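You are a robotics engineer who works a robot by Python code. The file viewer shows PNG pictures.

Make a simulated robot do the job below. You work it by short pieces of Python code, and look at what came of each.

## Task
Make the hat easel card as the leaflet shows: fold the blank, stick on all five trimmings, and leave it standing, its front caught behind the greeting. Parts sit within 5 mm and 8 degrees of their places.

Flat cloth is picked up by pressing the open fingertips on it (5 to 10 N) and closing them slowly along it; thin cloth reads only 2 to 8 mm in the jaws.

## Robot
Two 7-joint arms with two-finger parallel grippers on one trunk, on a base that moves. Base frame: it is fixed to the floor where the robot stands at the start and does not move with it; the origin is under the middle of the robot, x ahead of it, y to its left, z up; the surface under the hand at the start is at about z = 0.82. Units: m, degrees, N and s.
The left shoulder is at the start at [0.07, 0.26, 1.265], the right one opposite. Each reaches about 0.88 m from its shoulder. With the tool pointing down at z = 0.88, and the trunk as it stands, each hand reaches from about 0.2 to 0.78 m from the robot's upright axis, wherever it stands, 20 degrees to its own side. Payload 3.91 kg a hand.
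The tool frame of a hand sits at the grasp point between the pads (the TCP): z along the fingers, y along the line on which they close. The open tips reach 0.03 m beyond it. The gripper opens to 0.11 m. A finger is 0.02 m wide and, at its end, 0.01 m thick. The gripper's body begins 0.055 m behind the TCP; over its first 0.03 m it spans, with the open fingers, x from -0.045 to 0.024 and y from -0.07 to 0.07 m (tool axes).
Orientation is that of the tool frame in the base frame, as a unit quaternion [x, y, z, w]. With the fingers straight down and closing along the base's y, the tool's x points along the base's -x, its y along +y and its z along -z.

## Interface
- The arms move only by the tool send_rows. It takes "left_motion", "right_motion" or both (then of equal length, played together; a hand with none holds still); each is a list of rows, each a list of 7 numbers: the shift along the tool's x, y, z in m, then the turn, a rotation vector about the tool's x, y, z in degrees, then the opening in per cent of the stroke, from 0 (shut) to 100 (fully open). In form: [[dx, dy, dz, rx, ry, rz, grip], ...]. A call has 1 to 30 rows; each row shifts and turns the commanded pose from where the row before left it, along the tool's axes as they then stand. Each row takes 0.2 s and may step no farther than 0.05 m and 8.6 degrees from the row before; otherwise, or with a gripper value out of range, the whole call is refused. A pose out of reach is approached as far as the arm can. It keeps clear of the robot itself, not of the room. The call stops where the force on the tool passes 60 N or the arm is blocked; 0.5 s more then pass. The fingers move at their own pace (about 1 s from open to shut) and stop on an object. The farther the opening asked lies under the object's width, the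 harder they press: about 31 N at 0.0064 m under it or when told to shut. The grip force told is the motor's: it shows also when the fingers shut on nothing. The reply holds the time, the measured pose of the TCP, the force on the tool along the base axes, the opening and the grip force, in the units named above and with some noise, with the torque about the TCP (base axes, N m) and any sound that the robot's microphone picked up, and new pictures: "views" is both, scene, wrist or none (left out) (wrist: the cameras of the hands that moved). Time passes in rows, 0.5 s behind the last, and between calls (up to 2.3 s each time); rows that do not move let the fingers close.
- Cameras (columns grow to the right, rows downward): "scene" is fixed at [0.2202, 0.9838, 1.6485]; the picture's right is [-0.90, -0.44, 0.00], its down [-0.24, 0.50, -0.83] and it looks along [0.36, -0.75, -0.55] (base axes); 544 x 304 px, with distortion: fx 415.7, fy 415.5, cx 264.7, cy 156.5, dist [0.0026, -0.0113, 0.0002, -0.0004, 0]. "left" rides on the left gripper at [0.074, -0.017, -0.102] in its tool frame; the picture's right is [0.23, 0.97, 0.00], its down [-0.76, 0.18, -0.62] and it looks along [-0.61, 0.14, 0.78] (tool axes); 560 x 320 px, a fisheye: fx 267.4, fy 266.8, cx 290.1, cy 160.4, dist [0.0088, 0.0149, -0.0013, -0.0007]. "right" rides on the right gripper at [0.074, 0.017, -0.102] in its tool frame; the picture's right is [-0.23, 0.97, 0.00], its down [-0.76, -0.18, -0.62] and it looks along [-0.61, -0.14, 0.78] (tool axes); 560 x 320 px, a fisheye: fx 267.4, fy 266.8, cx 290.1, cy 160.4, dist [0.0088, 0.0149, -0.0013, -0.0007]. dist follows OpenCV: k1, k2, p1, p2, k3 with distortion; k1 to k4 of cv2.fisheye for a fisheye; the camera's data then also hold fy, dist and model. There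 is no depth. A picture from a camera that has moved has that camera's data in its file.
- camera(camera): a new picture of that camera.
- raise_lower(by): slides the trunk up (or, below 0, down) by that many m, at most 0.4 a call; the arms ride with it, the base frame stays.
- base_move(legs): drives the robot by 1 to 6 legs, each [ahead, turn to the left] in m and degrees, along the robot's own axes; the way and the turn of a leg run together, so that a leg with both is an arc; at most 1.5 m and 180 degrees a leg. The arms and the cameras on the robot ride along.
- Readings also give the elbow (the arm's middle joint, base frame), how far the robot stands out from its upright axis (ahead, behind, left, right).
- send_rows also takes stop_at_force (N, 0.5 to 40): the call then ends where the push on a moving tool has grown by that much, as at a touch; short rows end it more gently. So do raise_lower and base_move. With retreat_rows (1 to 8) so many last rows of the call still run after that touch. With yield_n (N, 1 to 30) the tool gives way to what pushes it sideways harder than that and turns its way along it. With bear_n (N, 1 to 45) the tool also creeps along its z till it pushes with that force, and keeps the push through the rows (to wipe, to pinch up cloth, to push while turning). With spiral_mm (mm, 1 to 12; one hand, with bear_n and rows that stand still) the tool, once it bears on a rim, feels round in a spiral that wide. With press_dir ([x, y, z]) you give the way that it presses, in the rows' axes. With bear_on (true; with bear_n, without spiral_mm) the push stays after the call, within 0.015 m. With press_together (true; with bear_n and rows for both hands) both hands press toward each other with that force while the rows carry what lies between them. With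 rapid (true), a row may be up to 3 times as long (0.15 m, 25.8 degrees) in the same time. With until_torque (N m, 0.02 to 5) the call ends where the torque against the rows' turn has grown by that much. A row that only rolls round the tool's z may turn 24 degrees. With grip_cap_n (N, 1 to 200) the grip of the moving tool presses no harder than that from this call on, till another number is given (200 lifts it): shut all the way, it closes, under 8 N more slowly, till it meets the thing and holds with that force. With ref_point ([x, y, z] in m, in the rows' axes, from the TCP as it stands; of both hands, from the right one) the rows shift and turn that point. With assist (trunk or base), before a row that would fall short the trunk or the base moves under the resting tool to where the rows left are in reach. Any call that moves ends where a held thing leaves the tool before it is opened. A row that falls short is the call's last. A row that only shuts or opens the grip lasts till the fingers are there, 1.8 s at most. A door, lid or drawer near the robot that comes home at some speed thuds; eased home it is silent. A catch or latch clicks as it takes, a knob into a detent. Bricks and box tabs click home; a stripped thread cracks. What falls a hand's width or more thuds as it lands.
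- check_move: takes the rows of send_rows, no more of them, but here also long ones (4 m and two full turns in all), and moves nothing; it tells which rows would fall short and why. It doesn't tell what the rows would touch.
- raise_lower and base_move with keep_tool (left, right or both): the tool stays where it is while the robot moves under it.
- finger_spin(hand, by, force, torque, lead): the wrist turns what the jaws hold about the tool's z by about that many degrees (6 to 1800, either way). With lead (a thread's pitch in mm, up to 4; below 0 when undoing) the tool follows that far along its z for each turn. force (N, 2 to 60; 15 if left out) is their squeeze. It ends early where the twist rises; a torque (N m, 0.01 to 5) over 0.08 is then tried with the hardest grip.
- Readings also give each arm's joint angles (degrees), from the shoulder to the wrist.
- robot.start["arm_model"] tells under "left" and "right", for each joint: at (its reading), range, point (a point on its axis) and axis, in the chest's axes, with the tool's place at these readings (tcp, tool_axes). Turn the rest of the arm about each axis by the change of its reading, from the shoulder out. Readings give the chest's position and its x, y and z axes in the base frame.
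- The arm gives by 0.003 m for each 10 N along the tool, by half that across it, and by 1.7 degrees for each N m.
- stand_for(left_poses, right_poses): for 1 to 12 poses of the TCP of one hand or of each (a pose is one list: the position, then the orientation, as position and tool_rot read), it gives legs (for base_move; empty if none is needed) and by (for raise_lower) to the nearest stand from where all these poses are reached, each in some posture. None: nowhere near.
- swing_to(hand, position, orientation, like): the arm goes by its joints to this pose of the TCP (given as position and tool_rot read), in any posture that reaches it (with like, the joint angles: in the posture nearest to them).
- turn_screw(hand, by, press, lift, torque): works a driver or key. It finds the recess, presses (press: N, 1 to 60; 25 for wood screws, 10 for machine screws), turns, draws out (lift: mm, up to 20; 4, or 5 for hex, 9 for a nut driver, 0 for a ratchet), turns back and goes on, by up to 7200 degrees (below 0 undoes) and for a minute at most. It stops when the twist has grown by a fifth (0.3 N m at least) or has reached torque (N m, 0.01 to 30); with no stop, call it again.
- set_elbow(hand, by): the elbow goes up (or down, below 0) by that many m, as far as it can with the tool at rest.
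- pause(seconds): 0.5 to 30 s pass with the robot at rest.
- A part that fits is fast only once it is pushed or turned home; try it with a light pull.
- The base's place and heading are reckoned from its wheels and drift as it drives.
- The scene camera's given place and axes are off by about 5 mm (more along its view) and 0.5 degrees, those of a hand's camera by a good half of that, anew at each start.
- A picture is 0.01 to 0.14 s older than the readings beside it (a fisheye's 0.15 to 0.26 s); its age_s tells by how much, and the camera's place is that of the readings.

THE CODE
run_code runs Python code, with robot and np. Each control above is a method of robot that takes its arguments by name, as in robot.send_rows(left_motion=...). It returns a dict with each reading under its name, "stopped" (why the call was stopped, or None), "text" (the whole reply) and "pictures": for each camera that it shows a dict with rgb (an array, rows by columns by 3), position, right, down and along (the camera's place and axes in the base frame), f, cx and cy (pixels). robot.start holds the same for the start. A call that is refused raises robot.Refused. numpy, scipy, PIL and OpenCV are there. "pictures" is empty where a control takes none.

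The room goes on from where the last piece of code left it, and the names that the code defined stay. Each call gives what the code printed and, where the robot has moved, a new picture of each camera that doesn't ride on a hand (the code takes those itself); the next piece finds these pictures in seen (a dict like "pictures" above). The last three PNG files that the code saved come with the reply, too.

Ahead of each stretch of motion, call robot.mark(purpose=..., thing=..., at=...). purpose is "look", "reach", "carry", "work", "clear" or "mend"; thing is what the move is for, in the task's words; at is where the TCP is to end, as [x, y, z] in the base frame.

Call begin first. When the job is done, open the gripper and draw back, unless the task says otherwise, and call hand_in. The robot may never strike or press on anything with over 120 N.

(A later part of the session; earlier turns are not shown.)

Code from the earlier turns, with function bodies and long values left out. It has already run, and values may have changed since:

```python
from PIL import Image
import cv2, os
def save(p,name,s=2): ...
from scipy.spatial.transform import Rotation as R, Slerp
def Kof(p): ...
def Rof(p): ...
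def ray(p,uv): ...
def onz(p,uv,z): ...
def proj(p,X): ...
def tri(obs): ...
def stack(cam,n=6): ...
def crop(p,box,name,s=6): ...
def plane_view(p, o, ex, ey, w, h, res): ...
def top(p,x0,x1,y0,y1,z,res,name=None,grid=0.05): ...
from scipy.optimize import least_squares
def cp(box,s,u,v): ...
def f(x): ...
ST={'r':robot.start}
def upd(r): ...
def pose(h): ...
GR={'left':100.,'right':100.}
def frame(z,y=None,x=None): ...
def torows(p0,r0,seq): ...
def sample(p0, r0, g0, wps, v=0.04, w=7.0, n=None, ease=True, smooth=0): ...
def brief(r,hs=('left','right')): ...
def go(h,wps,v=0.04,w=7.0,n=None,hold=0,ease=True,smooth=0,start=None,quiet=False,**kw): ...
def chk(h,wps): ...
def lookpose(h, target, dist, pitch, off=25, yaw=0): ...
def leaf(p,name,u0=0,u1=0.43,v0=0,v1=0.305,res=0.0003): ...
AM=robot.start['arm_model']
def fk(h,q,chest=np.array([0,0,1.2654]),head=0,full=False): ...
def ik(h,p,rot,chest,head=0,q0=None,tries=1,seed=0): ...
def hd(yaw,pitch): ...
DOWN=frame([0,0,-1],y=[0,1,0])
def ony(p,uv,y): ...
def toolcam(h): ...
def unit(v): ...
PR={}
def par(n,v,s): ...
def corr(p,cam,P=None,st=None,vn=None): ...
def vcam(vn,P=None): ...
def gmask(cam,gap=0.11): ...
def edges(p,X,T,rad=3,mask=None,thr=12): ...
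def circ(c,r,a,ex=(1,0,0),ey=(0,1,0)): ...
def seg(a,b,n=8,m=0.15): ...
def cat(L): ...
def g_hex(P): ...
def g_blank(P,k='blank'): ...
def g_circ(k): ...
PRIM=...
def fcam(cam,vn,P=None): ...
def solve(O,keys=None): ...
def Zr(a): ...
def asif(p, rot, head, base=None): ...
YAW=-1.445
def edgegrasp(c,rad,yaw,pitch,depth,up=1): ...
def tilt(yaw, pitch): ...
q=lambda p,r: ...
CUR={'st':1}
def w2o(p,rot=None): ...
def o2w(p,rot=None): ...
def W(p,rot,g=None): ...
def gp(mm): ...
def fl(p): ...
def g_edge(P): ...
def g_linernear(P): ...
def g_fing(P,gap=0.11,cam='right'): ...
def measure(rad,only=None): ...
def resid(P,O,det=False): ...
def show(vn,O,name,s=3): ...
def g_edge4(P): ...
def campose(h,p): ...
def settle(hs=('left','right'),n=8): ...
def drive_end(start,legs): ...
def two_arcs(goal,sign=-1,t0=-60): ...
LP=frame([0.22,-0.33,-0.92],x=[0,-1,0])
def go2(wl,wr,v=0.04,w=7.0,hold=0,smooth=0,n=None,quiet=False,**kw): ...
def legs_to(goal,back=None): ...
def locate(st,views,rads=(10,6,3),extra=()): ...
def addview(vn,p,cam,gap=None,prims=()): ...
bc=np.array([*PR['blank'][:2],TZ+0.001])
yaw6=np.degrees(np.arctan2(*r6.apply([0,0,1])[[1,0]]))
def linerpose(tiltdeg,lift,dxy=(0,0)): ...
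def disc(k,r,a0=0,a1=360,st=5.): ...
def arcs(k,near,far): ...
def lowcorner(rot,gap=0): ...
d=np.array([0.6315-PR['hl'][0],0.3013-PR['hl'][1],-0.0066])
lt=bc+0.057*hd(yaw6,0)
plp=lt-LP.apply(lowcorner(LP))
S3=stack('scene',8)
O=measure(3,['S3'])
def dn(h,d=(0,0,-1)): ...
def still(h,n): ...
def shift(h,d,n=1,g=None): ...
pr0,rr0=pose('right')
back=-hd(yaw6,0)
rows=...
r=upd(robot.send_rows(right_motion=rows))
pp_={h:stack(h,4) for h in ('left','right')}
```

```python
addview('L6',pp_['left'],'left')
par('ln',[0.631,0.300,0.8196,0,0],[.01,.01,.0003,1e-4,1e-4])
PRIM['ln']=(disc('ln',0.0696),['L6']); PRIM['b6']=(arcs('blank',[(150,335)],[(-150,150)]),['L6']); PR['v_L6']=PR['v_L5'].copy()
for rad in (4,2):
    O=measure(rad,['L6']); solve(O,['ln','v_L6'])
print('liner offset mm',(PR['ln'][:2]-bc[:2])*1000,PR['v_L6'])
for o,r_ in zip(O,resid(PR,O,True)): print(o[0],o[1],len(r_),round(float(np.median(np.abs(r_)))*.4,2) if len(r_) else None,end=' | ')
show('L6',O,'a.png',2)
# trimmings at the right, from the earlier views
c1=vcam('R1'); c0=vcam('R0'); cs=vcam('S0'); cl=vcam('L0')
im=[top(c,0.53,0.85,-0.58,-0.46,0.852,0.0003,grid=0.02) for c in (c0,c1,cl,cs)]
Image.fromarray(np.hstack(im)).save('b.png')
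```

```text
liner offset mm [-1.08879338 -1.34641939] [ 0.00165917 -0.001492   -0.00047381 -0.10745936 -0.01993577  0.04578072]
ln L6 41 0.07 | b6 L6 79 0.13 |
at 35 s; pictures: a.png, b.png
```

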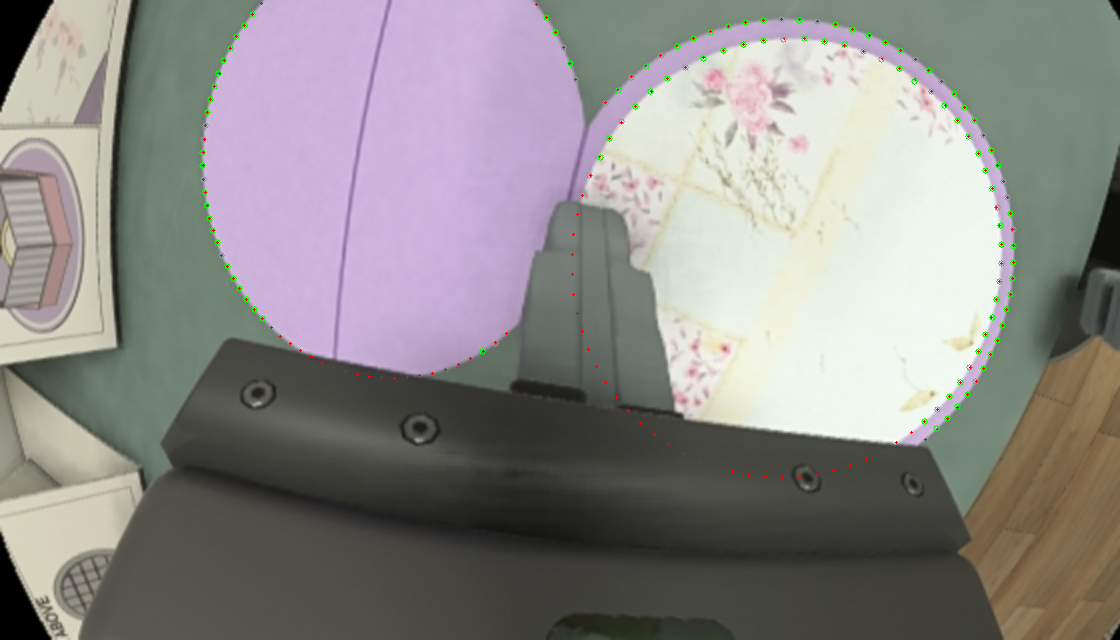

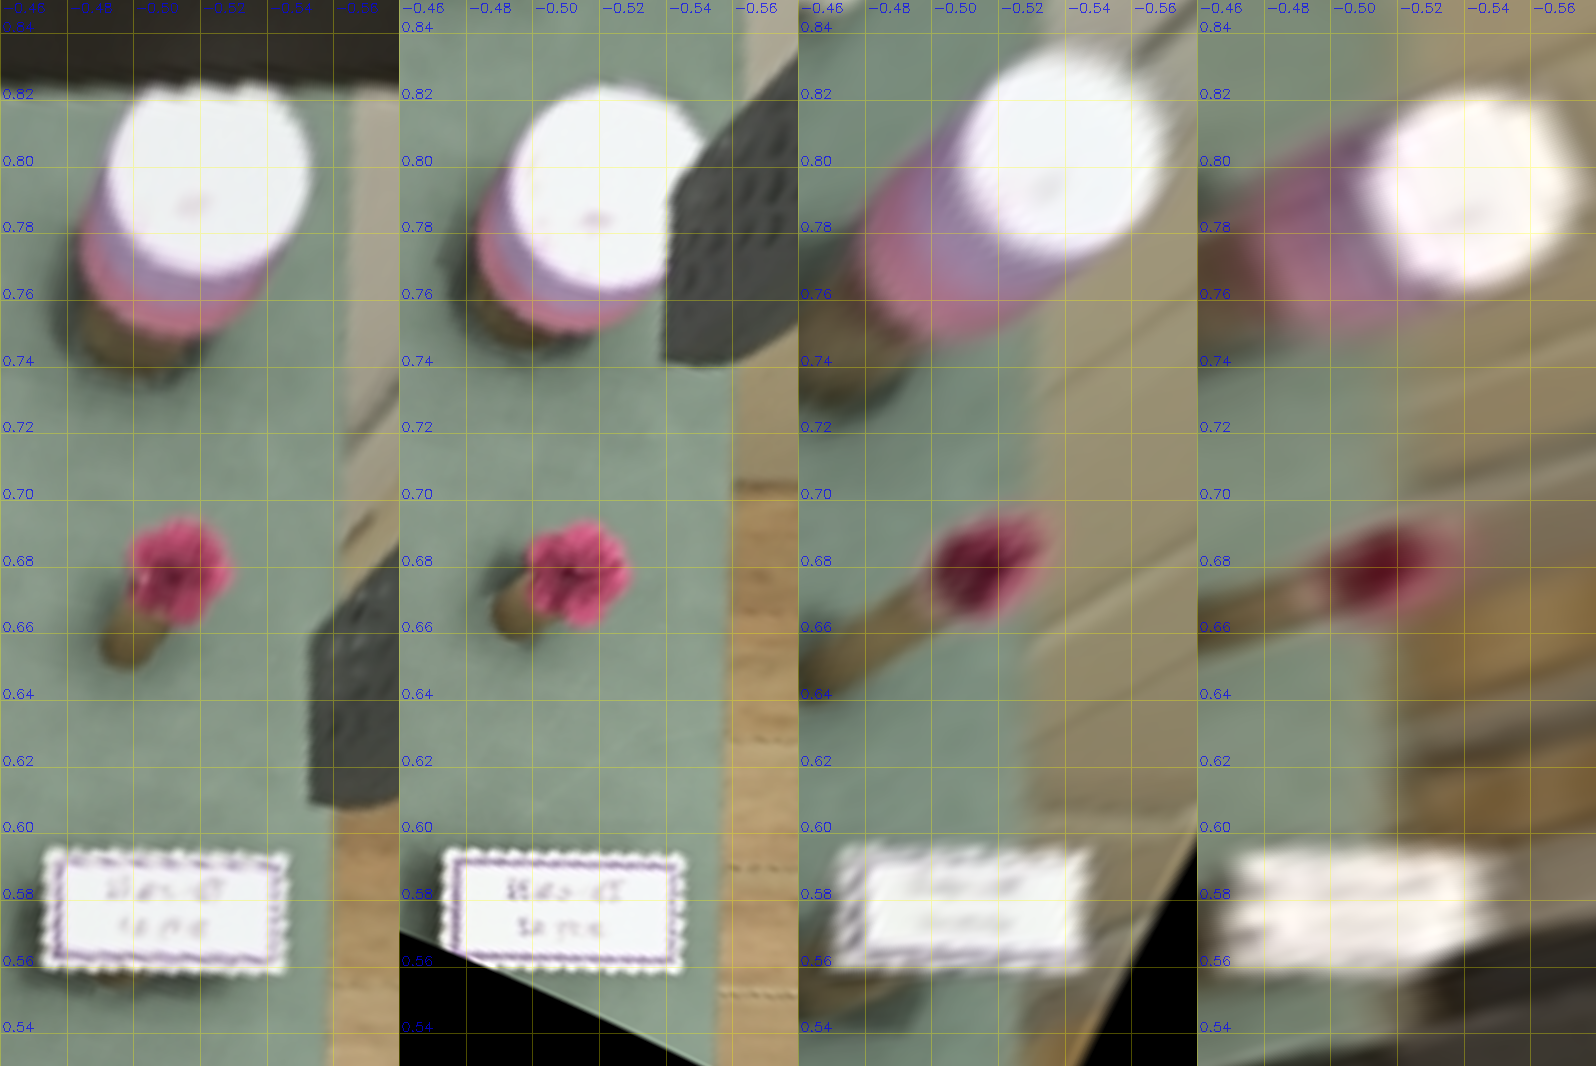

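```python
def upcam(yaw,pitch): return frame(hd(yaw,pitch),x=hd(yaw,pitch-90))
GRR=upcam(YAW,62)
gc=np.array([0.5765,-0.5095,0.849])
gg=gc-0.002*hd(YAW,0)-GRR.apply([-0.0095,0,0.03]); gpl=gg-gc+bc-0.0375*hd(YAW,0)
print(gg,gpl)
H0=bc+0.0725*hd(YAW,0); U=hd(YAW,0); Vv=hd(YAW+90,0); Zv=np.array([0,0,1.])
def arc(a,r,y): return H0+r*(np.cos(np.radians(a))*U+np.sin(np.radians(a))*Zv)+y*Vv
RODL=upcam(-75,35); RODR=upcam(75,35)
for base,head in [((0.081,0.1723),19.3),((0.156,0.199),19.3)]:
    print('---',base)
    A=lambda p,r:(*asif(p,r,head,base),None)
    chk('right',[(np.array([0.50,0.2,0.97]),upcam(5,40),None),A(gg+[0,0,.1],GRR),A(gg,GRR),A(gg+[0,0,.1],GRR),A(gpl+[0,0,.1],GRR),A(gpl,GRR),A(gpl+[0,0,0.005],upcam(YAW,52)),A(gpl+[0,0,.12],GRR),
        A(arc(100,.12,-.05)-RODR.apply([0,0,.03]),RODR),A(np.array([0.64,0.25,0.86])-RODR.apply([0,0,.03]),RODR)])
    chk('left',[(pose('left')[0]+[0,0,.1],None,None)]+[A(arc(a,.075,.06)-RODL.apply([0,0,.03]),RODL) for a in (10,50,90,130,160)])
```

```text
[ 0.5688063  -0.50930592  0.87994841] [0.58658692 0.30244422 0.85044841]
--- (0.081, 0.1723)
right hand would fall short: row 1, 2, 3, 4, 5, 6, 7, 8, 9, 10 (row 1: the arm would meet the robot's body; short by 0.085 m and 59.0 degrees; another posture of the arm reaches the last pose; with assist the robot looks for a place from which the rows are in reach)
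left hand would fall short: row 2, 3 (row 2: the arm is stretched; short by 0.052 m and 13.0 degrees; another posture of the arm reaches the last pose; with assist the robot looks for a place from which the rows are in reach)
--- (0.156, 0.199)
right hand would fall short: row 1, 2, 3, 4, 5, 6, 7, 8, 9, 10 (row 1: the arm would meet the robot's body; short by 0.085 m and 59.0 degrees; another posture of the arm reaches the last pose; with assist the robot looks for a place from which the rows are in reach)
every row is in reach
at 38 s; pictures: scene
```

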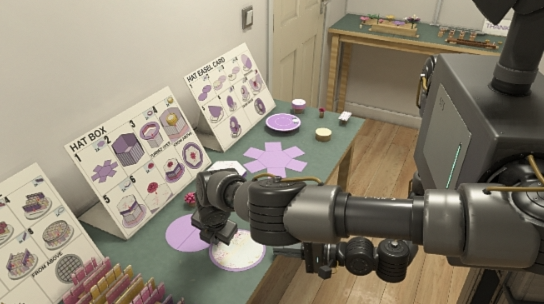

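```python
rr0=pose('right')[1]; sl=Slerp([0,1],R.concatenate([rr0,GRR]))
for base,head in [((0.081,0.1723),19.3),((0.156,0.199),19.3),((0.19,0.21),25)]:
    print('---',base)
    A=lambda p,r:(*asif(p,r,head,base),None)
    chk('right',[(np.array([0.51,0.24,0.92]),rr0,None),(np.array([0.55,0.0,0.98]),sl(0.3),None),A(gg+[-.01,.05,.1],GRR),A(gg,GRR),A(gg+[0,0,.1],GRR),A(np.array([0.62,0,0.98]),GRR),A(gpl+[0,0,.1],GRR),A(gpl,GRR),A(gpl+[0,0,0.005],upcam(YAW,52)),A(gpl+[0,0,.12],GRR),
        A(arc(100,.12,-.05)-RODR.apply([0,0,.03]),RODR),A(np.array([0.64,0.25,0.86])-RODR.apply([0,0,.03]),RODR)])
```

```text
--- (0.081, 0.1723)
right hand would fall short: row 2, 3, 4, 5, 6, 7, 8, 9, 10, 11, 12 (row 2: the arm would meet the robot's body; short by 0.051 m and 7.0 degrees; another posture of the arm reaches the last pose; with assist the robot looks for a place from which the rows are in reach)
--- (0.156, 0.199)
right hand would fall short: row 2, 3, 4, 5, 6, 7, 8, 9, 10, 11, 12 (row 2: the arm would meet the robot's body; short by 0.051 m and 7.0 degrees; another posture of the arm reaches the last pose; with assist the robot looks for a place from which the rows are in reach)
--- (0.19, 0.21)
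right hand would fall short: row 2, 3, 4, 5, 6, 7, 8, 9, 10, 11, 12 (row 2: the arm would meet the robot's body; short by 0.051 m and 7.0 degrees; another posture of the arm reaches the last pose; with assist the robot looks for a place from which the rows are in reach)
at 41 s; pictures: scene
```

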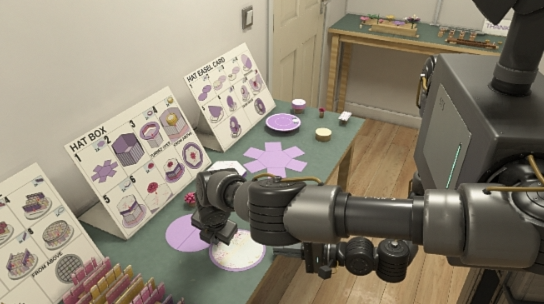

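```python
pl0,rl0=pose('left'); d=-0.055*hd(yaw6,0)
robot.mark(purpose='work',thing='liner (patterned disc)',at=fl(pl0+d))
rows=shift('left',[0,0,.010],1)+shift('left',d*.5+[0,0,.002],1)+shift('left',d*.5+[0,0,-.003],1)+shift('left',[0,0,-.006],1)
r=upd(robot.send_rows(left_motion=rows)); brief(r,('left',))
r=upd(robot.send_rows(left_motion=still('left',9),bear_n=12,press_dir=dn('left'))); brief(r,('left',))
```

```text
t 41.8 stopped: None
  left p [0.634, 0.3014, 0.8564] z [ 0.224 -0.326 -0.919] F [-0.3, -0.1, 0.2] T [-0.02, 0.03, 0.03] gap 0.0001 gf 24.3 q [81.6, 0.2, -111.3, 70.6, -43.8, 0.1, -129.9]
  > left joints allow a turn about the tool's z of: [60.0, -360.0]
t 43.7 stopped: None
  left p [0.634, 0.3019, 0.8532] z [ 0.228 -0.327 -0.917] F [-1.4, 1.1, 13.2] T [0.02, 0.03, 0.03] gap 0.0001 gf 24.1 q [81.1, 0.0, -111.5, 69.8, -43.4, 0.3, -130.4]
  > left joints allow a turn about the tool's z of: [60.0, -360.0]
at 44 s; pictures: scene
```

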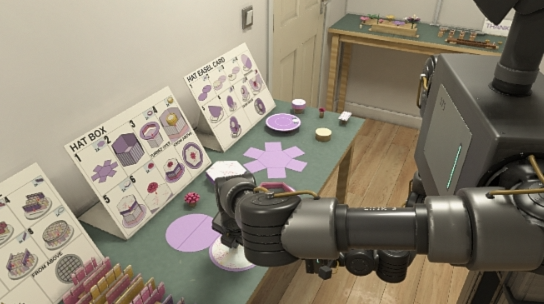

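```python
pl0,rl0=pose('left')
pw_=arc(10,.075,.13)+[0,0,0.10]-RODL.apply([0,0,.03])
robot.mark(purpose='clear',thing='liner (patterned disc)',at=fl(w2o(pw_)))
wl=[(pl0+[0,0.005,0.04],None,None),W(pw_+[-0.06,0,0],RODL)]
chk('left',wl)
go2(wl,[(np.array([0.51,0.20,0.91]),None,gp(30))],smooth=1)
r=ST['r']; ch=np.array(r['chest position']); hh=r['robot x, y, heading'][2]
for adv in (0,0.08):
    c=ch+adv*hd(hh,0)
    for nm,p,rot in (('pick',gg,GRR),('place',gpl,GRR),('tilt',gpl,upcam(YAW,52))):
        print(adv,nm,ik('right',p,rot,c,hh,tries=4))
```

```text
every row is in reach
t 46.2 stopped: None
  left p [0.7162, 0.4495, 0.9452] z [ 0.205 -0.791 -0.576] F [-0.2, 0.0, -0.4] T [0.01, -0.03, 0.0] gap 0.0001 gf 23.9 q [79.8, 6.5, -108.1, 29.9, -34.9, 58.7, -134.2]
  right p [0.5105, 0.1987, 0.9099] z [ 0.968  0.219 -0.123] F [-0.4, 0.0, 0.4] T [0.01, 0.0, 0.0] gap 0.0296 gf 0.1 q [-8.3, 7.2, -58.8, 119.3, 68.0, -11.4, 71.0]
  > left joints allow a turn about the tool's z of: [110.0, -310.0]
  > right joints allow a turn about the tool's z of: [100.0, -240.0]
0 pick (array([  7., 102., -82.,  81.,  12.,  11., -66.]), 0.0, 0.0)
0 place (array([  29.,    4.,  -51.,   97.,   -7., -103., -104.]), 0.0, 0.0)
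0 tilt (array([  36.,    9.,  -66.,   98.,  -10., -101.,  -88.]), 0.0, 0.0)
0.08 pick (array([ -5., 103., -94.,  81.,  36.,   9., -59.]), 0.0, 0.0)
0.08 place (array([  26.,    9.,  -61.,  110.,   -3., -110.,  -97.]), 0.0, 0.0)
0.08 tilt (array([  34.,   12.,  -75.,  110.,   -8., -110.,  -81.]), 0.0, 0.0)
at 46 s; pictures: scene
```

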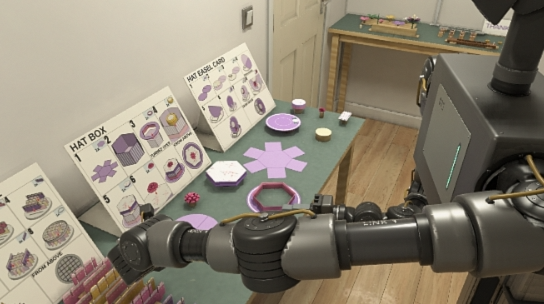

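```python
def family(h,p,rot,ch,hh,n=25,seed=1):
    rg=np.array(AM[h]['range']); rs=np.random.RandomState(seed); Mt=rot.as_matrix(); mid=rg.mean(1); hw=(rg[:,1]-rg[:,0])/2; out=[]
    for k in range(n):
        def f(q):
            a,M=fk(h,q,ch,hh); return np.r_[(a-p)*100,R.from_matrix(M.T@Mt).as_rotvec()*20]
        s_=least_squares(f,mid+hw*rs.uniform(-.8,.8,7),bounds=(rg[:,0]+1,rg[:,1]-1),max_nfev=30)
        if s_.cost<1e-3:
            el=fk(h,s_.x,ch,hh,True)[2][3]; out.append((s_.x.round(0),el.round(2),round(float((hw-np.abs(s_.x-mid)).min()))))
    for o in sorted(out,key=lambda o:o[1][2]): print('   ',*o)
for nm,p,rot in (('pick',gg,GRR),('place',gpl,GRR)):
    print(nm); family('right',p,rot,ch+0.04*hd(hh,0),hh,14)
rr0=pose('right')[1]; sl=Slerp([0,1],R.concatenate([rr0,GRR]))
chk('right',[(np.array([0.56,-0.1,0.93]),rr0,None),(np.array([0.54,-0.3,0.95]),sl(0.3),None),(gg+[-.01,.03,.08],GRR,None),(gg,GRR,None),(gg+[0,0,.1],GRR,None),(np.array([0.62,0,0.98]),GRR,None),(gpl+[0,0,.1],GRR,None),(gpl,GRR,None)])
```

```text
pick
    [  26.   32.  104.   82.  -20. -105.  115.] [ 0.46 -0.21  0.98] 10
    [  15.   37.   77.   74.   66. -109.   57.] [ 0.42 -0.25  0.99] 6
    [ 135.  127. -115.   73.  -69.  -13. -125.] [ 0.25 -0.38  1.11] 15
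    [-38. 105. -68.  79.  41.   5. -51.] [ 0.44 -0.37  1.31] 28
    [-28. 104. -73.  80.  36.   7. -54.] [ 0.43 -0.37  1.31] 38
    [  37.  105. -108.   82.    7.   12.  -73.] [ 0.34 -0.4   1.31] 39
    [-29. 104. -72.  80.  36.   7. -54.] [ 0.43 -0.37  1.31] 37
    [ 15. 103. -96.  82.  18.  11. -66.] [ 0.37 -0.39  1.31] 44
    [ -1. 103. -87.  81.  25.  10. -62.] [ 0.39 -0.39  1.32] 44
place
    [  23.    3.  -46.  104.  -24. -107.  -92.] [0.43 0.02 0.92] 8
    [  21.   -0.  -40.  103.  -36. -108.  -86.] [0.41 0.04 0.92] 7
    [  31.    9.  -65.  104.   13. -107. -109.] [0.47 0.01 0.94] 8
    [  82.   -5. -117.   97.  -83.  -34.   39.] [0.6  0.15 1.19] 1
    [  82.   -5. -116.   97.  -83.  -34.   39.] [0.6  0.14 1.19] 1
    [  82.   -5. -117.   97.  -83.  -34.   39.] [0.6  0.15 1.19] 1
    [  84.   -6. -119.   97.  -80.  -32.   40.] [0.59 0.15 1.2 ] 4
    [  95.  -16. -138.  100.  -61.  -23.   48.] [0.57 0.2  1.27] 7
right hand would fall short: row 3, 4, 5, 6, 7, 8 (row 3: joint 7 at its end (1 is at the shoulder); short by 0.173 m and 74.0 degrees; another posture of the arm reaches the last pose; with assist the robot looks for a place from which the rows are in reach)
at 46 s; pictures: scene
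```

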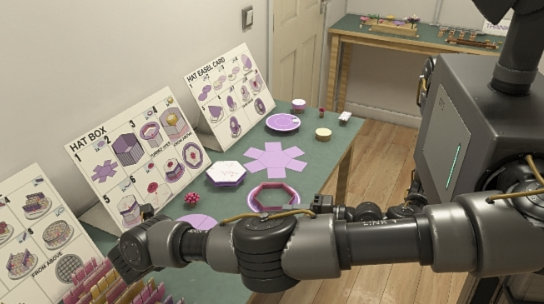

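```python
rr0=pose('right')[1]
def vert(yaw): return Zr(yaw+YAW)*DOWN   # yaw 0: camera on the robot's side; 90: camera on the right
gv=gc+[0,0,0.0305]; gpv=gv-gc+bc-0.0375*U
for yw in (0,90,180,270):
    G=vert(yw); sl=Slerp([0,1],R.concatenate([rr0,G]))
    for base,head in [((0.081,0.1723),19.3),((0.175,0.205),19.3)]:
        A=lambda p,r:(*asif(p,r,head,base),None)
        print(yw,base)
        r=robot.check_move(right_motion=torows(*pose('right'),[(a_,b_,50) for a_,b_,_ in [(np.array([0.56,-0.1,0.93]),rr0,None),(np.array([0.54,-0.3,0.95]),sl(0.4),None),A(gv+[-.01,.03,.08],G),A(gv,G),A(gv+[0,0,.1],G),A(np.array([0.62,0,0.98]),G),A(gpv+[0,0,.08],G),A(gpv,G),A(gpv+[-.005,0,.006],R.from_rotvec(-10*Vv,degrees=True)*G)]]))
        print('   ',r['text'][:260])
```

```text
0 (0.081, 0.1723)
    right hand would fall short: row 6, 7, 8, 9 (row 6: joint 1, 7 at its end (1 is at the shoulder); short by 0.036 m and 0.0 degrees; another posture of the arm reaches the last pose; with assist the robot looks for a place from which the rows are in reach)
0 (0.175, 0.205)
    right hand would fall short: row 6, 7, 8, 9 (row 6: joint 2, 7 at its end (1 is at the shoulder); short by 0.067 m and 0.0 degrees; another posture of the arm reaches the last pose; with assist the robot looks for a place from which the rows are in reach)
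90 (0.081, 0.1723)
    right hand would fall short: row 7, 8, 9 (row 7: joint 1, 2 at its end (1 is at the shoulder); short by 0.235 m and 0.0 degrees; another posture of the arm reaches the last pose; with assist the robot looks for a place from which the rows are in reach)
90 (0.175, 0.205)
    right hand would fall short: row 7, 8, 9 (row 7: joint 1, 2 at its end (1 is at the shoulder); short by 0.218 m and 0.0 degrees; another posture of the arm reaches the last pose; with assist the robot looks for a place from which the rows are in reach)
180 (0.081, 0.1723)
    right hand would fall short: row 2, 3, 4, 5, 6, 7, 8, 9 (row 2: joint 1, 5 at its end (1 is at the shoulder); short by 0.041 m and 10.0 degrees; another posture of the arm reaches the last pose; with assist the robot looks for a place from which the rows are i
180 (0.175, 0.205)
    right hand would fall short: row 2, 3, 4, 5, 6, 7, 8, 9 (row 2: joint 1, 5 at its end (1 is at the shoulder); short by 0.041 m and 10.0 degrees; another posture of the arm reaches the last pose; with assist the robot looks for a place from which the rows are i
270 (0.081, 0.1723)
    right hand would fall short: row 3, 4, 6, 7, 8, 9 (row 3: joint 1, 7 at its end (1 is at the shoulder); short by 0.16 m and 45.0 degrees; another posture of the arm reaches the last pose; with assist the robot looks for a place from which the rows are in reach
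270 (0.175, 0.205)
    right hand would fall short: row 3, 4, 5, 6, 7, 8, 9 (row 3: joint 1, 7 at its end (1 is at the shoulder); short by 0.184 m and 43.0 degrees; another posture of the arm reaches the last pose; with assist the robot looks for a place from which the rows are in r
at 46 s; pictures: scene
```

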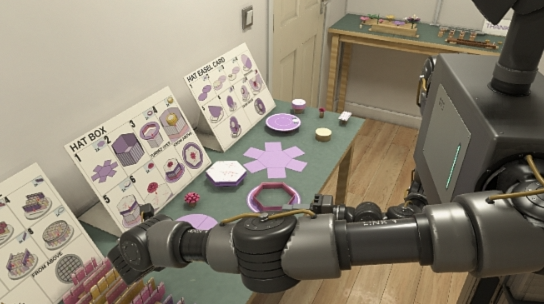

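```python
def rod(a,t):
    K=np.array([[0,-a[2],a[1]],[a[2],0,-a[0]],[-a[1],a[0],0]]); return np.eye(3)+np.sin(t)*K+(1-np.cos(t))*K@K
AMn={h:dict(ax=np.array([unit(a) for a in AM[h]['axis']]),pt=np.array(AM[h]['point']),at=np.array(AM[h]['at']),rg=np.array(AM[h]['range']),tcp=np.array(AM[h]['tcp']),M=np.array(AM[h]['tool_axes']).T) for h in AM}
def fkj(h,q):
    m=AMn[h]; Rm=np.eye(3); t=np.zeros(3); pts=np.zeros((7,3)); ax=np.zeros((7,3))
    for i in range(7):
        pts[i]=Rm@m['pt'][i]+t; ax[i]=Rm@m['ax'][i]; Ri=rod(m['ax'][i],np.radians(q[i]-m['at'][i]))
        t=t+Rm@(m['pt'][i]-Ri@m['pt'][i]); Rm=Rm@Ri
    p=Rm@m['tcp']+t; return p,Rm@m['M'],np.vstack([np.cross(ax,p-pts).T,ax.T*0.2]),pts
def ik2(h,p,rot,ch,hh,q0,it=80,k=1.0):
    m=AMn[h]; Z=Zr(-hh); p=Z.apply(np.array(p)-ch); Mt=(Z*rot).as_matrix(); q=np.array(q0,float); lo,hi=m['rg'].T
    for i in range(it):
        a,M,J,pts=fkj(h,q); e=np.r_[p-a,0.2*cv2.Rodrigues(Mt@M.T)[0].ravel()]
        Ji=J.T@np.linalg.inv(J@J.T+1e-4*np.eye(6))
        g=np.exp(-(q-lo)/12)-np.exp(-(hi-q)/12)
        dq=np.degrees(Ji@e)+(np.eye(7)-Ji@J)@g*15*k*(i<it-8)
        q=np.clip(q+dq*min(1,15/max(np.abs(dq).max(),1e-9)),lo,hi)
    return q.round(0),round(float(np.linalg.norm(e))*1000,1),round(float(np.minimum(q-lo,hi-q).min())),(Z.inv().apply(pts[3])+ch).round(2)
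QUP=[110,46,-111,100,-75,15,50]
G=vert(90)
for base,head in [((0.081,0.1723),19.3),((0.175,0.205),19.3),((0.175,0.205),28)]:
  for cz in (1.26,1.15):
    c=np.array([*base,cz]); print(base,head,cz)
    for nm,p,rot in (('prepick',gv+[0,0,.08],G),('pick',gv,G),('preplace',gpv+[0,0,.08],G),('place',gpv,G),('tilt',gpv,R.from_rotvec(-10*Vv,degrees=True)*G)):
        print('   ',nm,*ik2('right',p,rot,c,head,QUP))
```

```text
(0.081, 0.1723) 19.3 1.26
    prepick [ 56.  93. -70.  59. -79.   9. -13.] 0.0 5 [ 0.37 -0.4   1.27]
    pick [  69.   89. -102.   57.  -61.   17.   -7.] 0.0 23 [ 0.39 -0.4   1.24]
    preplace [  99.    2. -120.   87.  -61.   10.  106.] 0.0 23 [0.58 0.09 1.3 ]
    place [  87.    1. -119.   78.  -61.    3.  100.] 0.0 23 [0.58 0.1  1.23]
    tilt [  88.   -0. -120.   84.  -63.   -9.  106.] 0.0 21 [0.58 0.1  1.23]
(0.081, 0.1723) 19.3 1.15
    prepick [126.  89. -88.  38. -84. -29. -23.] 181.5 0 [ 0.38 -0.4   1.17]
    pick [ 12. 100. -38.  64. -71.  20.  -6.] 0.0 13 [ 0.37 -0.4   1.2 ]
    preplace [ 114.    2. -120.   92.  -60.   23.  111.] 0.0 24 [0.56 0.08 1.29]
    place [ 103.    2. -120.   89.  -60.   14.  108.] 0.0 24 [0.58 0.09 1.22]
    tilt [ 104.   -0. -121.   95.  -62.    3.  115.] 0.0 22 [0.57 0.1  1.23]
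(0.175, 0.205) 19.3 1.26
    prepick [ 32. 109. -78.  77. -48.  25.   0.] 0.0 36 [ 0.41 -0.38  1.35]
    pick [  57.  101. -103.   70.  -48.   20.   -4.] 0.0 36 [ 0.41 -0.39  1.28]
    preplace [ 100.    2. -119.  109.  -60.    1.  125.] 0.0 24 [0.68 0.12 1.31]
    place [  88.    2. -120.  101.  -61.   -7.  118.] 0.0 23 [0.68 0.12 1.23]
    tilt [  89.   -2. -122.  105.  -65.  -17.  127.] 0.0 19 [0.67 0.15 1.24]
(0.175, 0.205) 19.3 1.15
    prepick [ 16. 122. -67.  81. -46.  37.   3.] 0.0 25 [ 0.4  -0.35  1.32]
    pick [ 24. 113. -73.  79. -46.  29.   2.] 0.0 34 [ 0.41 -0.37  1.26]
    preplace [ 117.    4. -116.  115.  -57.   15.  130.] 0.0 27 [0.65 0.1  1.31]
    place [ 105.    3. -118.  112.  -59.    4.  127.] 0.0 25 [0.67 0.11 1.23]
    tilt [ 107.   -3. -120.  116.  -62.   -4.  135.] 0.0 20 [0.66 0.14 1.25]
(0.175, 0.205) 28 1.26
    prepick [  47.  117. -102.   75.  -42.   29.   -1.] 0.0 30 [ 0.43 -0.35  1.35]
    pick [  68.  110. -122.   68.  -42.   25.   -4.] 0.0 25 [ 0.44 -0.36  1.28]
    preplace [ 101.   12. -121.  118.  -60.   -4.  132.] 0.0 24 [0.71 0.14 1.32]
    place [  88.   12. -121.  110.  -61.  -12.  125.] 0.0 23 [0.71 0.14 1.23]
    tilt [  90.    5. -125.  113.  -65.  -21.  136.] 0.0 19 [0.7  0.18 1.24]
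(0.175, 0.205) 28 1.15
    prepick [ 31. 126. -88.  78. -44.  39.  -0.] 0.0 21 [ 0.42 -0.33  1.32]
    pick [ 41. 119. -98.  77. -42.  32.  -0.] 0.0 28 [ 0.43 -0.35  1.27]
    preplace [ 118.   13. -118.  124.  -58.   11.  137.] 0.0 20 [0.69 0.11 1.31]
    place [ 106.   12. -120.  121.  -59.    0.  134.] 0.0 23 [0.71 0.13 1.24]
    tilt [ 108.    5. -123.  125.  -62.   -8.  144.] 0.0 19 [0.69 0.17 1.25]
at 46 s; pictures: none, as the robot has not moved
```

```python
G=vert(90); pre=gv+[0,0.0,0.13]
robot.mark(purpose='reach',thing='greeting',at=fl(w2o(gv)))
go('right',[(np.array([0.50,0.03,1.02]),None,gp(60))])
r=upd(robot.base_move(legs=[[0.1,0]],keep_tool='left')); brief(r); print(r['robot x, y, heading'],r['chest position'])
CUR['st']=3; par('st3',PR['st2'].copy(),[.01,.01,1.0])
qq=ik2('right',pre,G,np.array(r['chest position']),r['robot x, y, heading'][2],[110,115,-130,75,-55,10,0],k=0.1); print(qq)
```

```text
t 47.9 stopped: None
  right p [0.5027, 0.0877, 0.9833] z [ 0.969  0.215 -0.121] F [-0.1, -0.3, 0.1] T [0.02, 0.0, 0.04] gap 0.0527 gf 0.1 q [-28.1, 5.5, -32.1, 143.9, 41.8, -21.5, 63.9]
  > right hand out of reach, approached as far as the arm can: row 5 (row 5: joint 4 at its end (1 is at the shoulder); short by 0.02 m and 0.0 degrees)
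  > right joints allow a turn about the tool's z of: [100.0, -210.0]
t 50.5 stopped: None
  left p [0.7136, 0.451, 0.9441] z [ 0.206 -0.79  -0.577] F [-0.1, -0.8, 0.2] T [0.0, 0.01, 0.0] gap 0.0001 gf 23.7 q [75.0, 26.4, -92.3, 74.9, -38.4, 28.8, -129.9]
  right p [0.5971, 0.1211, 0.9829] z [ 0.97   0.213 -0.119] F [-0.4, 0.6, 0.1] T [-0.01, 0.0, 0.01] gap 0.0527 gf 0.0 q [-28.0, 5.6, -32.1, 143.8, 41.8, -21.5, 64.1]
[0.1715, 0.2107, 19.1] [0.1726, 0.2092, 1.2593]
(array([ 51., 109., -74.,  71., -73.,  18., -13.]), 0.0, 11, array([ 0.38, -0.38,  1.33]))
at 51 s; pictures: scene
```

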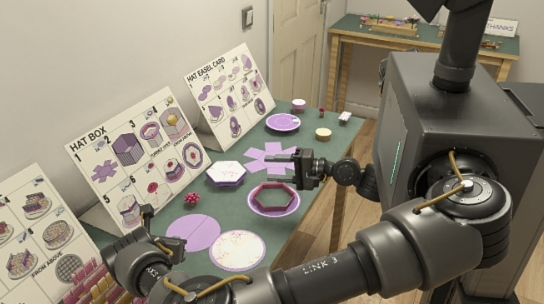

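```python
r=ST['r']; ch=np.array(r['chest position']); hh=r['robot x, y, heading'][2]
qq=ik2('right',pre,G,ch,hh,[60,109,-100,72,-55,20,-5],k=0.3); print(qq)
q0=np.array(r['right_joint angles'])
for t in np.linspace(0,1,9):
    p,M,pts=fk('right',q0+(qq[0]-q0)*t,ch,hh,True); print(p.round(2),M[:,2].round(2),pts[3].round(2))
```

```text
(array([ 29., 113., -70.,  76., -56.,  28.,  -3.]), 0.0, 28, array([ 0.39, -0.37,  1.37]))
[0.6  0.12 0.98] [ 0.97  0.21 -0.12] [ 0.18 -0.08  0.91]
[0.6  0.19 0.97] [0.85 0.52 0.01] [ 0.26 -0.15  0.91]
[0.59 0.22 0.93] [ 0.63  0.77 -0.02] [ 0.33 -0.21  0.93]
[0.58 0.19 0.86] [ 0.4  0.9 -0.2] [ 0.4  -0.26  0.98]
[0.6  0.1  0.79] [ 0.21  0.85 -0.47] [ 0.45 -0.3   1.05]
[ 0.63 -0.05  0.76] [ 0.11  0.67 -0.73] [ 0.47 -0.34  1.13]
[ 0.65 -0.22  0.8 ] [ 0.06  0.42 -0.91] [ 0.47 -0.36  1.21]
[ 0.64 -0.38  0.89] [ 0.03  0.17 -0.99] [ 0.45 -0.37  1.3 ]
[ 0.58 -0.51  1.01] [ 0.   -0.01 -1.  ] [ 0.39 -0.37  1.37]
at 51 s; pictures: none, as the robot has not moved
```

```python
rr0=pose('right')[1]; sl=Slerp([0,1],R.concatenate([rr0,G])); pre=gv+[0,0,0.10]
for wp in ([(np.array([0.64,-0.08,0.98]),sl(0.1),None),(np.array([0.62,-0.33,0.98]),sl(0.5),None),(pre,G,None)],
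           [(np.array([0.68,-0.05,1.0]),sl(0.3),None),(np.array([0.66,-0.3,1.0]),sl(0.8),None),(pre,G,None)],
           [(np.array([0.64,-0.2,0.98]),sl(0.0),None),(np.array([0.62,-0.45,1.0]),sl(0.3),None),(pre,G,None)]):
    chk('right',wp+[(gv,G,None),(gv+[0,0,.1],G,None),(np.array([0.66,-0.1,1.0]),G,None),(gpv+[0,0,.08],G,None),(gpv,G,None)])
```

```text
right hand would fall short: row 1, 2, 3, 4, 5, 6, 7 (row 1: the arm would meet the robot's body; short by 0.193 m and 16.0 degrees; another posture of the arm reaches the last pose; with assist the robot looks for a place from which the rows are in reach)
right hand would fall short: row 1, 2, 3, 4, 5, 6, 7 (row 1: joint 4 at its end (1 is at the shoulder); short by 0.186 m and 49.0 degrees; another posture of the arm reaches the last pose; with assist the robot looks for a place from which the rows are in reach)
right hand would fall short: row 1, 2, 3, 4, 5, 6, 7 (row 1: the arm would meet the robot's body; short by 0.311 m and 0.0 degrees; another posture of the arm reaches the last pose; with assist the robot looks for a place from which the rows are in reach)
at 51 s; pictures: scene
```

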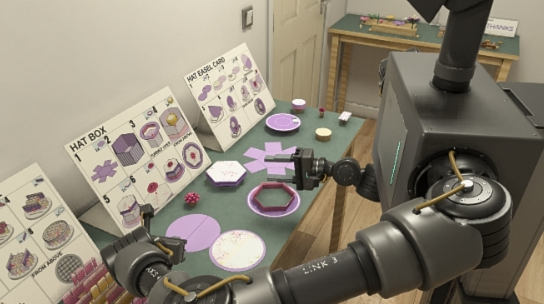

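```python
tail=[(gv,G,None),(gv+[0,0,.1],G,None),(np.array([0.68,-0.1,1.0]),G,None),(gpv+[0,0,.08],G,None),(gpv,G,None)]
cands=[[(np.array([0.76,0.06,0.97]),sl(0.1),None),(np.array([0.76,-0.2,0.98]),sl(0.4),None),(pre,G,None)],
       [(np.array([0.76,0.10,0.98]),sl(0.0),None),(np.array([0.78,-0.15,0.98]),sl(0.1),None),(np.array([0.70,-0.40,0.98]),sl(0.6),None),(pre,G,None)],
       [(np.array([0.78,0.10,1.0]),sl(0.2),None),(np.array([0.76,-0.05,1.0]),sl(0.8),None),(pre,G,None)],
       [(np.array([0.72,0.10,0.94]),sl(0.0),None),(np.array([0.72,-0.15,0.94]),Zr(-25)*sl(0.1),None),(np.array([0.66,-0.40,0.97]),Zr(-15)*sl(0.6),None),(pre,G,None)]]
for wp in cands: chk('right',wp+tail)
```

```text
right hand would fall short: row 7, 8 (row 7: joint 1, 2 at its end (1 is at the shoulder); short by 0.214 m and 0.0 degrees; another posture of the arm reaches the last pose; with assist the robot looks for a place from which the rows are in reach)
right hand would fall short: row 8, 9 (row 8: joint 1, 2 at its end (1 is at the shoulder); short by 0.215 m and 0.0 degrees; another posture of the arm reaches the last pose; with assist the robot looks for a place from which the rows are in reach)
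right hand would fall short: row 7, 8 (row 7: joint 1, 2 at its end (1 is at the shoulder); short by 0.213 m and 0.0 degrees; another posture of the arm reaches the last pose; with assist the robot looks for a place from which the rows are in reach)
right hand would fall short: row 4, 5, 6, 7, 8, 9 (row 4: joint 1, 5 at its end (1 is at the shoulder); short by 0.116 m and 67.0 degrees; another posture of the arm reaches the last pose; with assist the robot looks for a place from which the rows are in reach)
at 51 s; pictures: scene
```

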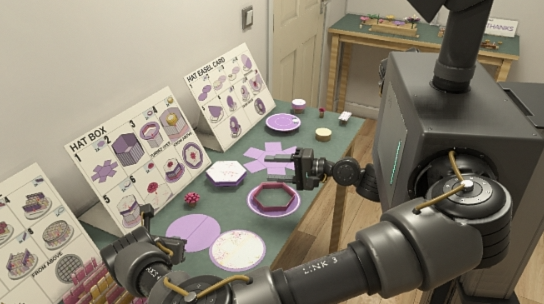

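```python
pre=gv+[0,0,0.075]
wp=[(np.array([0.74,0.06,0.98]),sl(0.1),None),(np.array([0.75,-0.2,0.99]),sl(0.45),None),(pre+[0.02,0.03,.025],sl(0.95),None),(pre,G,gp(60))]
chk('right',wp+[(gv,G,None)])
go('right',wp,smooth=2,hold=1)
pp_=settle(); save(pp_['right'],'a.png',3); save(pp_['left'],'b.png',2)
```

```text
every row is in reach
t 56.6 stopped: None
  right p [0.575, -0.5097, 0.954] z [-0.001 -0.001 -1.   ] F [0.1, -0.3, -0.3] T [0.0, -0.03, 0.01] gap 0.0596 gf 0.1 q [-49.6, 118.8, -73.4, 77.1, 40.2, 28.3, 52.1]
  > right joints allow a turn about the tool's z of: [170.0, -230.0]
at 57 s; pictures: scene, a.png, b.png
```

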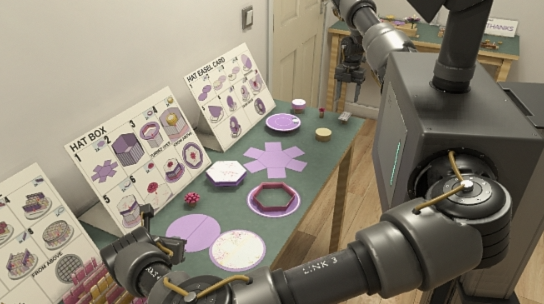

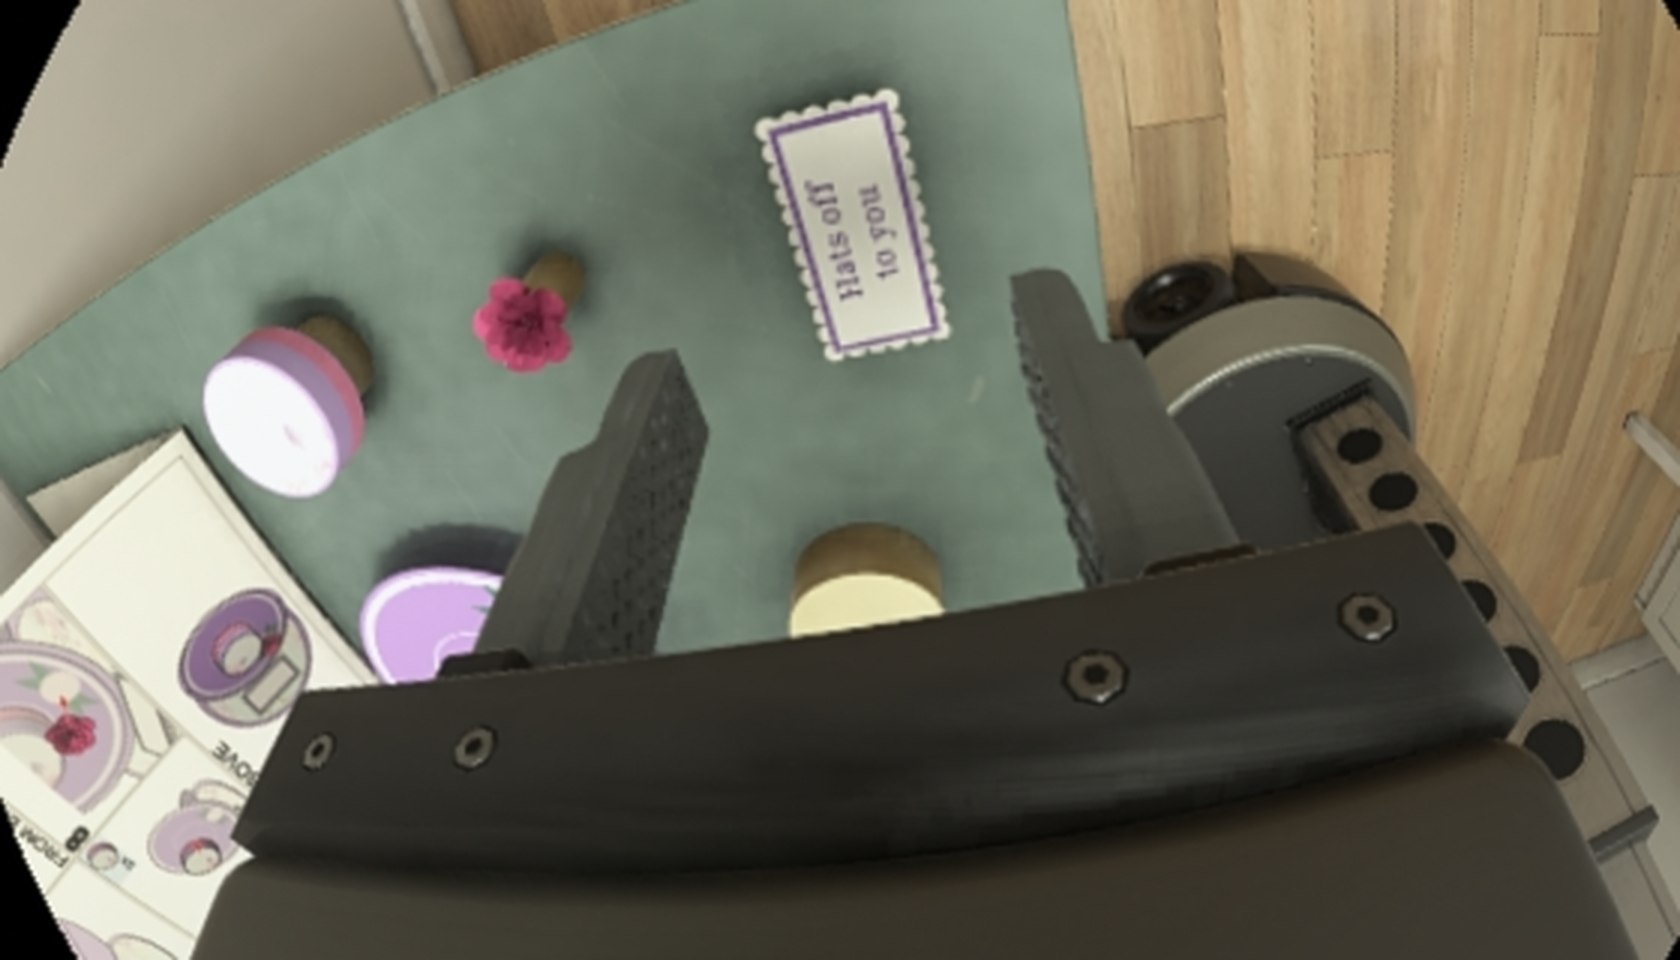

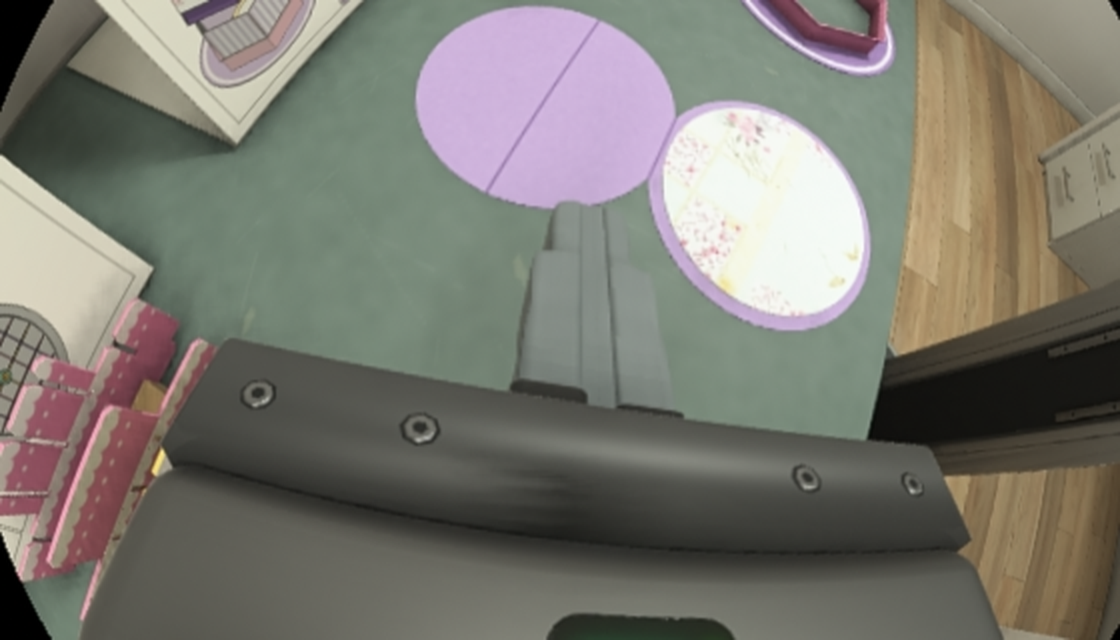

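```python
addview('L7',pp_['left'],'left',prims=['blank']); addview('R11',pp_['right'],'right',prims=['edge'])
PRIM['ln'][1].append('L7')
locate(3,['L7'],rads=(5,3,2),extra=['v_L7'])
print(PR['v_L7'])
def rectv(vn,c,yaw,w,h,res,grid=0.01):
    p=vcam(vn) if isinstance(vn,str) else vn; ex_=hd(yaw-90,0); ey_=-hd(yaw,0)
    im=plane_view(p,np.array(c)-ex_*w/2-ey_*h/2,ex_,ey_,w,h,res).copy(); ov=im.copy()
    for k in range(-20,21):
        u=int(round((w/2+k*grid)/res)); v=int(round((h/2+k*grid)/res)); col=(255,0,0) if k==0 else (0,255,255)
        cv2.line(ov,(u,0),(u,9999),col,1); cv2.line(ov,(0,v),(9999,v),col,1)
    return cv2.addWeighted(im,.65,ov,.35,0)
ims=[rectv(v_,[0.5765,-0.5095,0.8525],YAW,0.095,0.055,0.000125) for v_ in ('R11','R1','R0','L0')]
Image.fromarray(np.vstack([np.hstack(ims[:2]),np.hstack(ims[2:])])).save('a.png')
O=measure(3,['R11']); print([ (o[0],np.median(r_)*.4) for o,r_ in zip(O,resid(PR,O,True))])
```

```text
st 3 [ 0.0035  0.0012 -0.0434]
blank L7 97 0.13 | ln L7 52 0.19 | 
[ 0.00001063  0.00000555  0.00101853 -0.11861497  0.03827878  0.00022128]
[('edge', np.float64(2.1126893763804127))]
at 57 s; pictures: a.png
```

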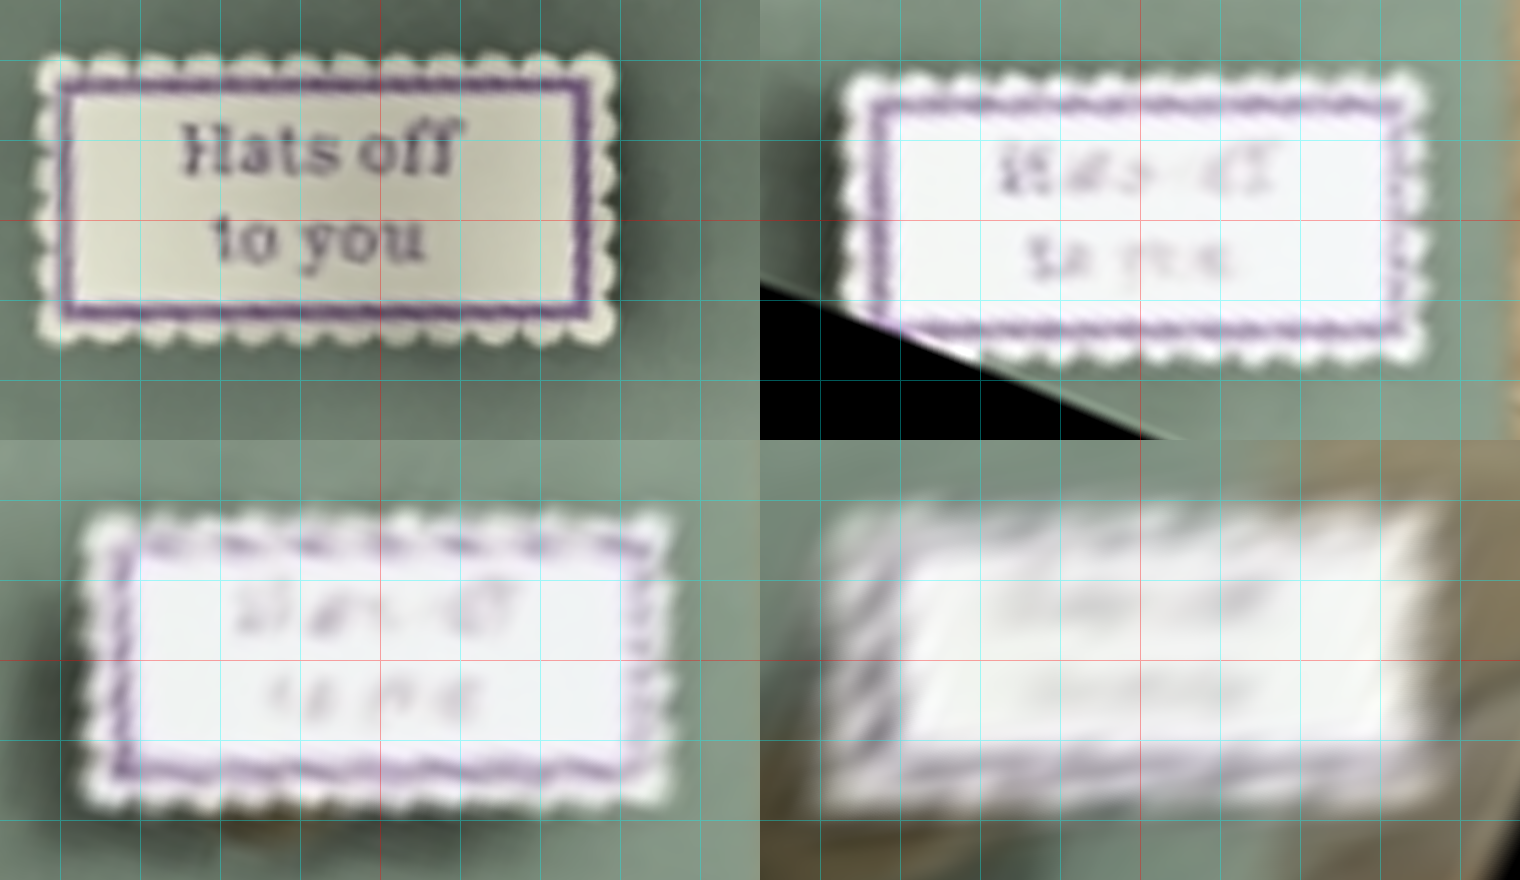

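```python
def rectp(k,n=10):
    def g(P):
        x,y,z,a,L,Wd=P[k]; c=np.array([x,y,z]); e=hd(a,0)*Wd/2; f=hd(a+90,0)*L/2
        return cat([seg(c+e+f,c+e-f,2*n,.08),seg(c-e+f,c-e-f,2*n,.08),seg(c+e+f,c-e+f,n,.15),seg(c+e-f,c-e-f,n,.15)])
    return g
gnew=np.array([0.5765+0.0024,-0.5095+0.0067,0.849])
p0,r0=pose('right')
go('right',[W(gnew+[0,0,0.0305+0.018],G,gp(54))],v=0.025,hold=1)
pp_=settle(('right',)); addview('R12',pp_['right'],'right'); save(pp_['right'],'a.png',3)
ims=[rectv(v_,[gnew[0],gnew[1],0.8525],YAW,0.095,0.055,0.000125) for v_ in ('R11','R12')]
Image.fromarray(np.hstack(ims)).save('b.png')
```

```text
t 57.8 stopped: None
  right p [0.5755, -0.505, 0.8965] z [ 0.     0.003 -1.   ] F [0.1, -0.8, 0.0] T [0.01, 0.01, 0.01] gap 0.0546 gf 0.0 q [-48.2, 112.7, -61.7, 75.8, 24.5, 28.1, 44.1]
  > right joints allow a turn about the tool's z of: [160.0, -220.0]
at 58 s; pictures: scene, a.png, b.png
```

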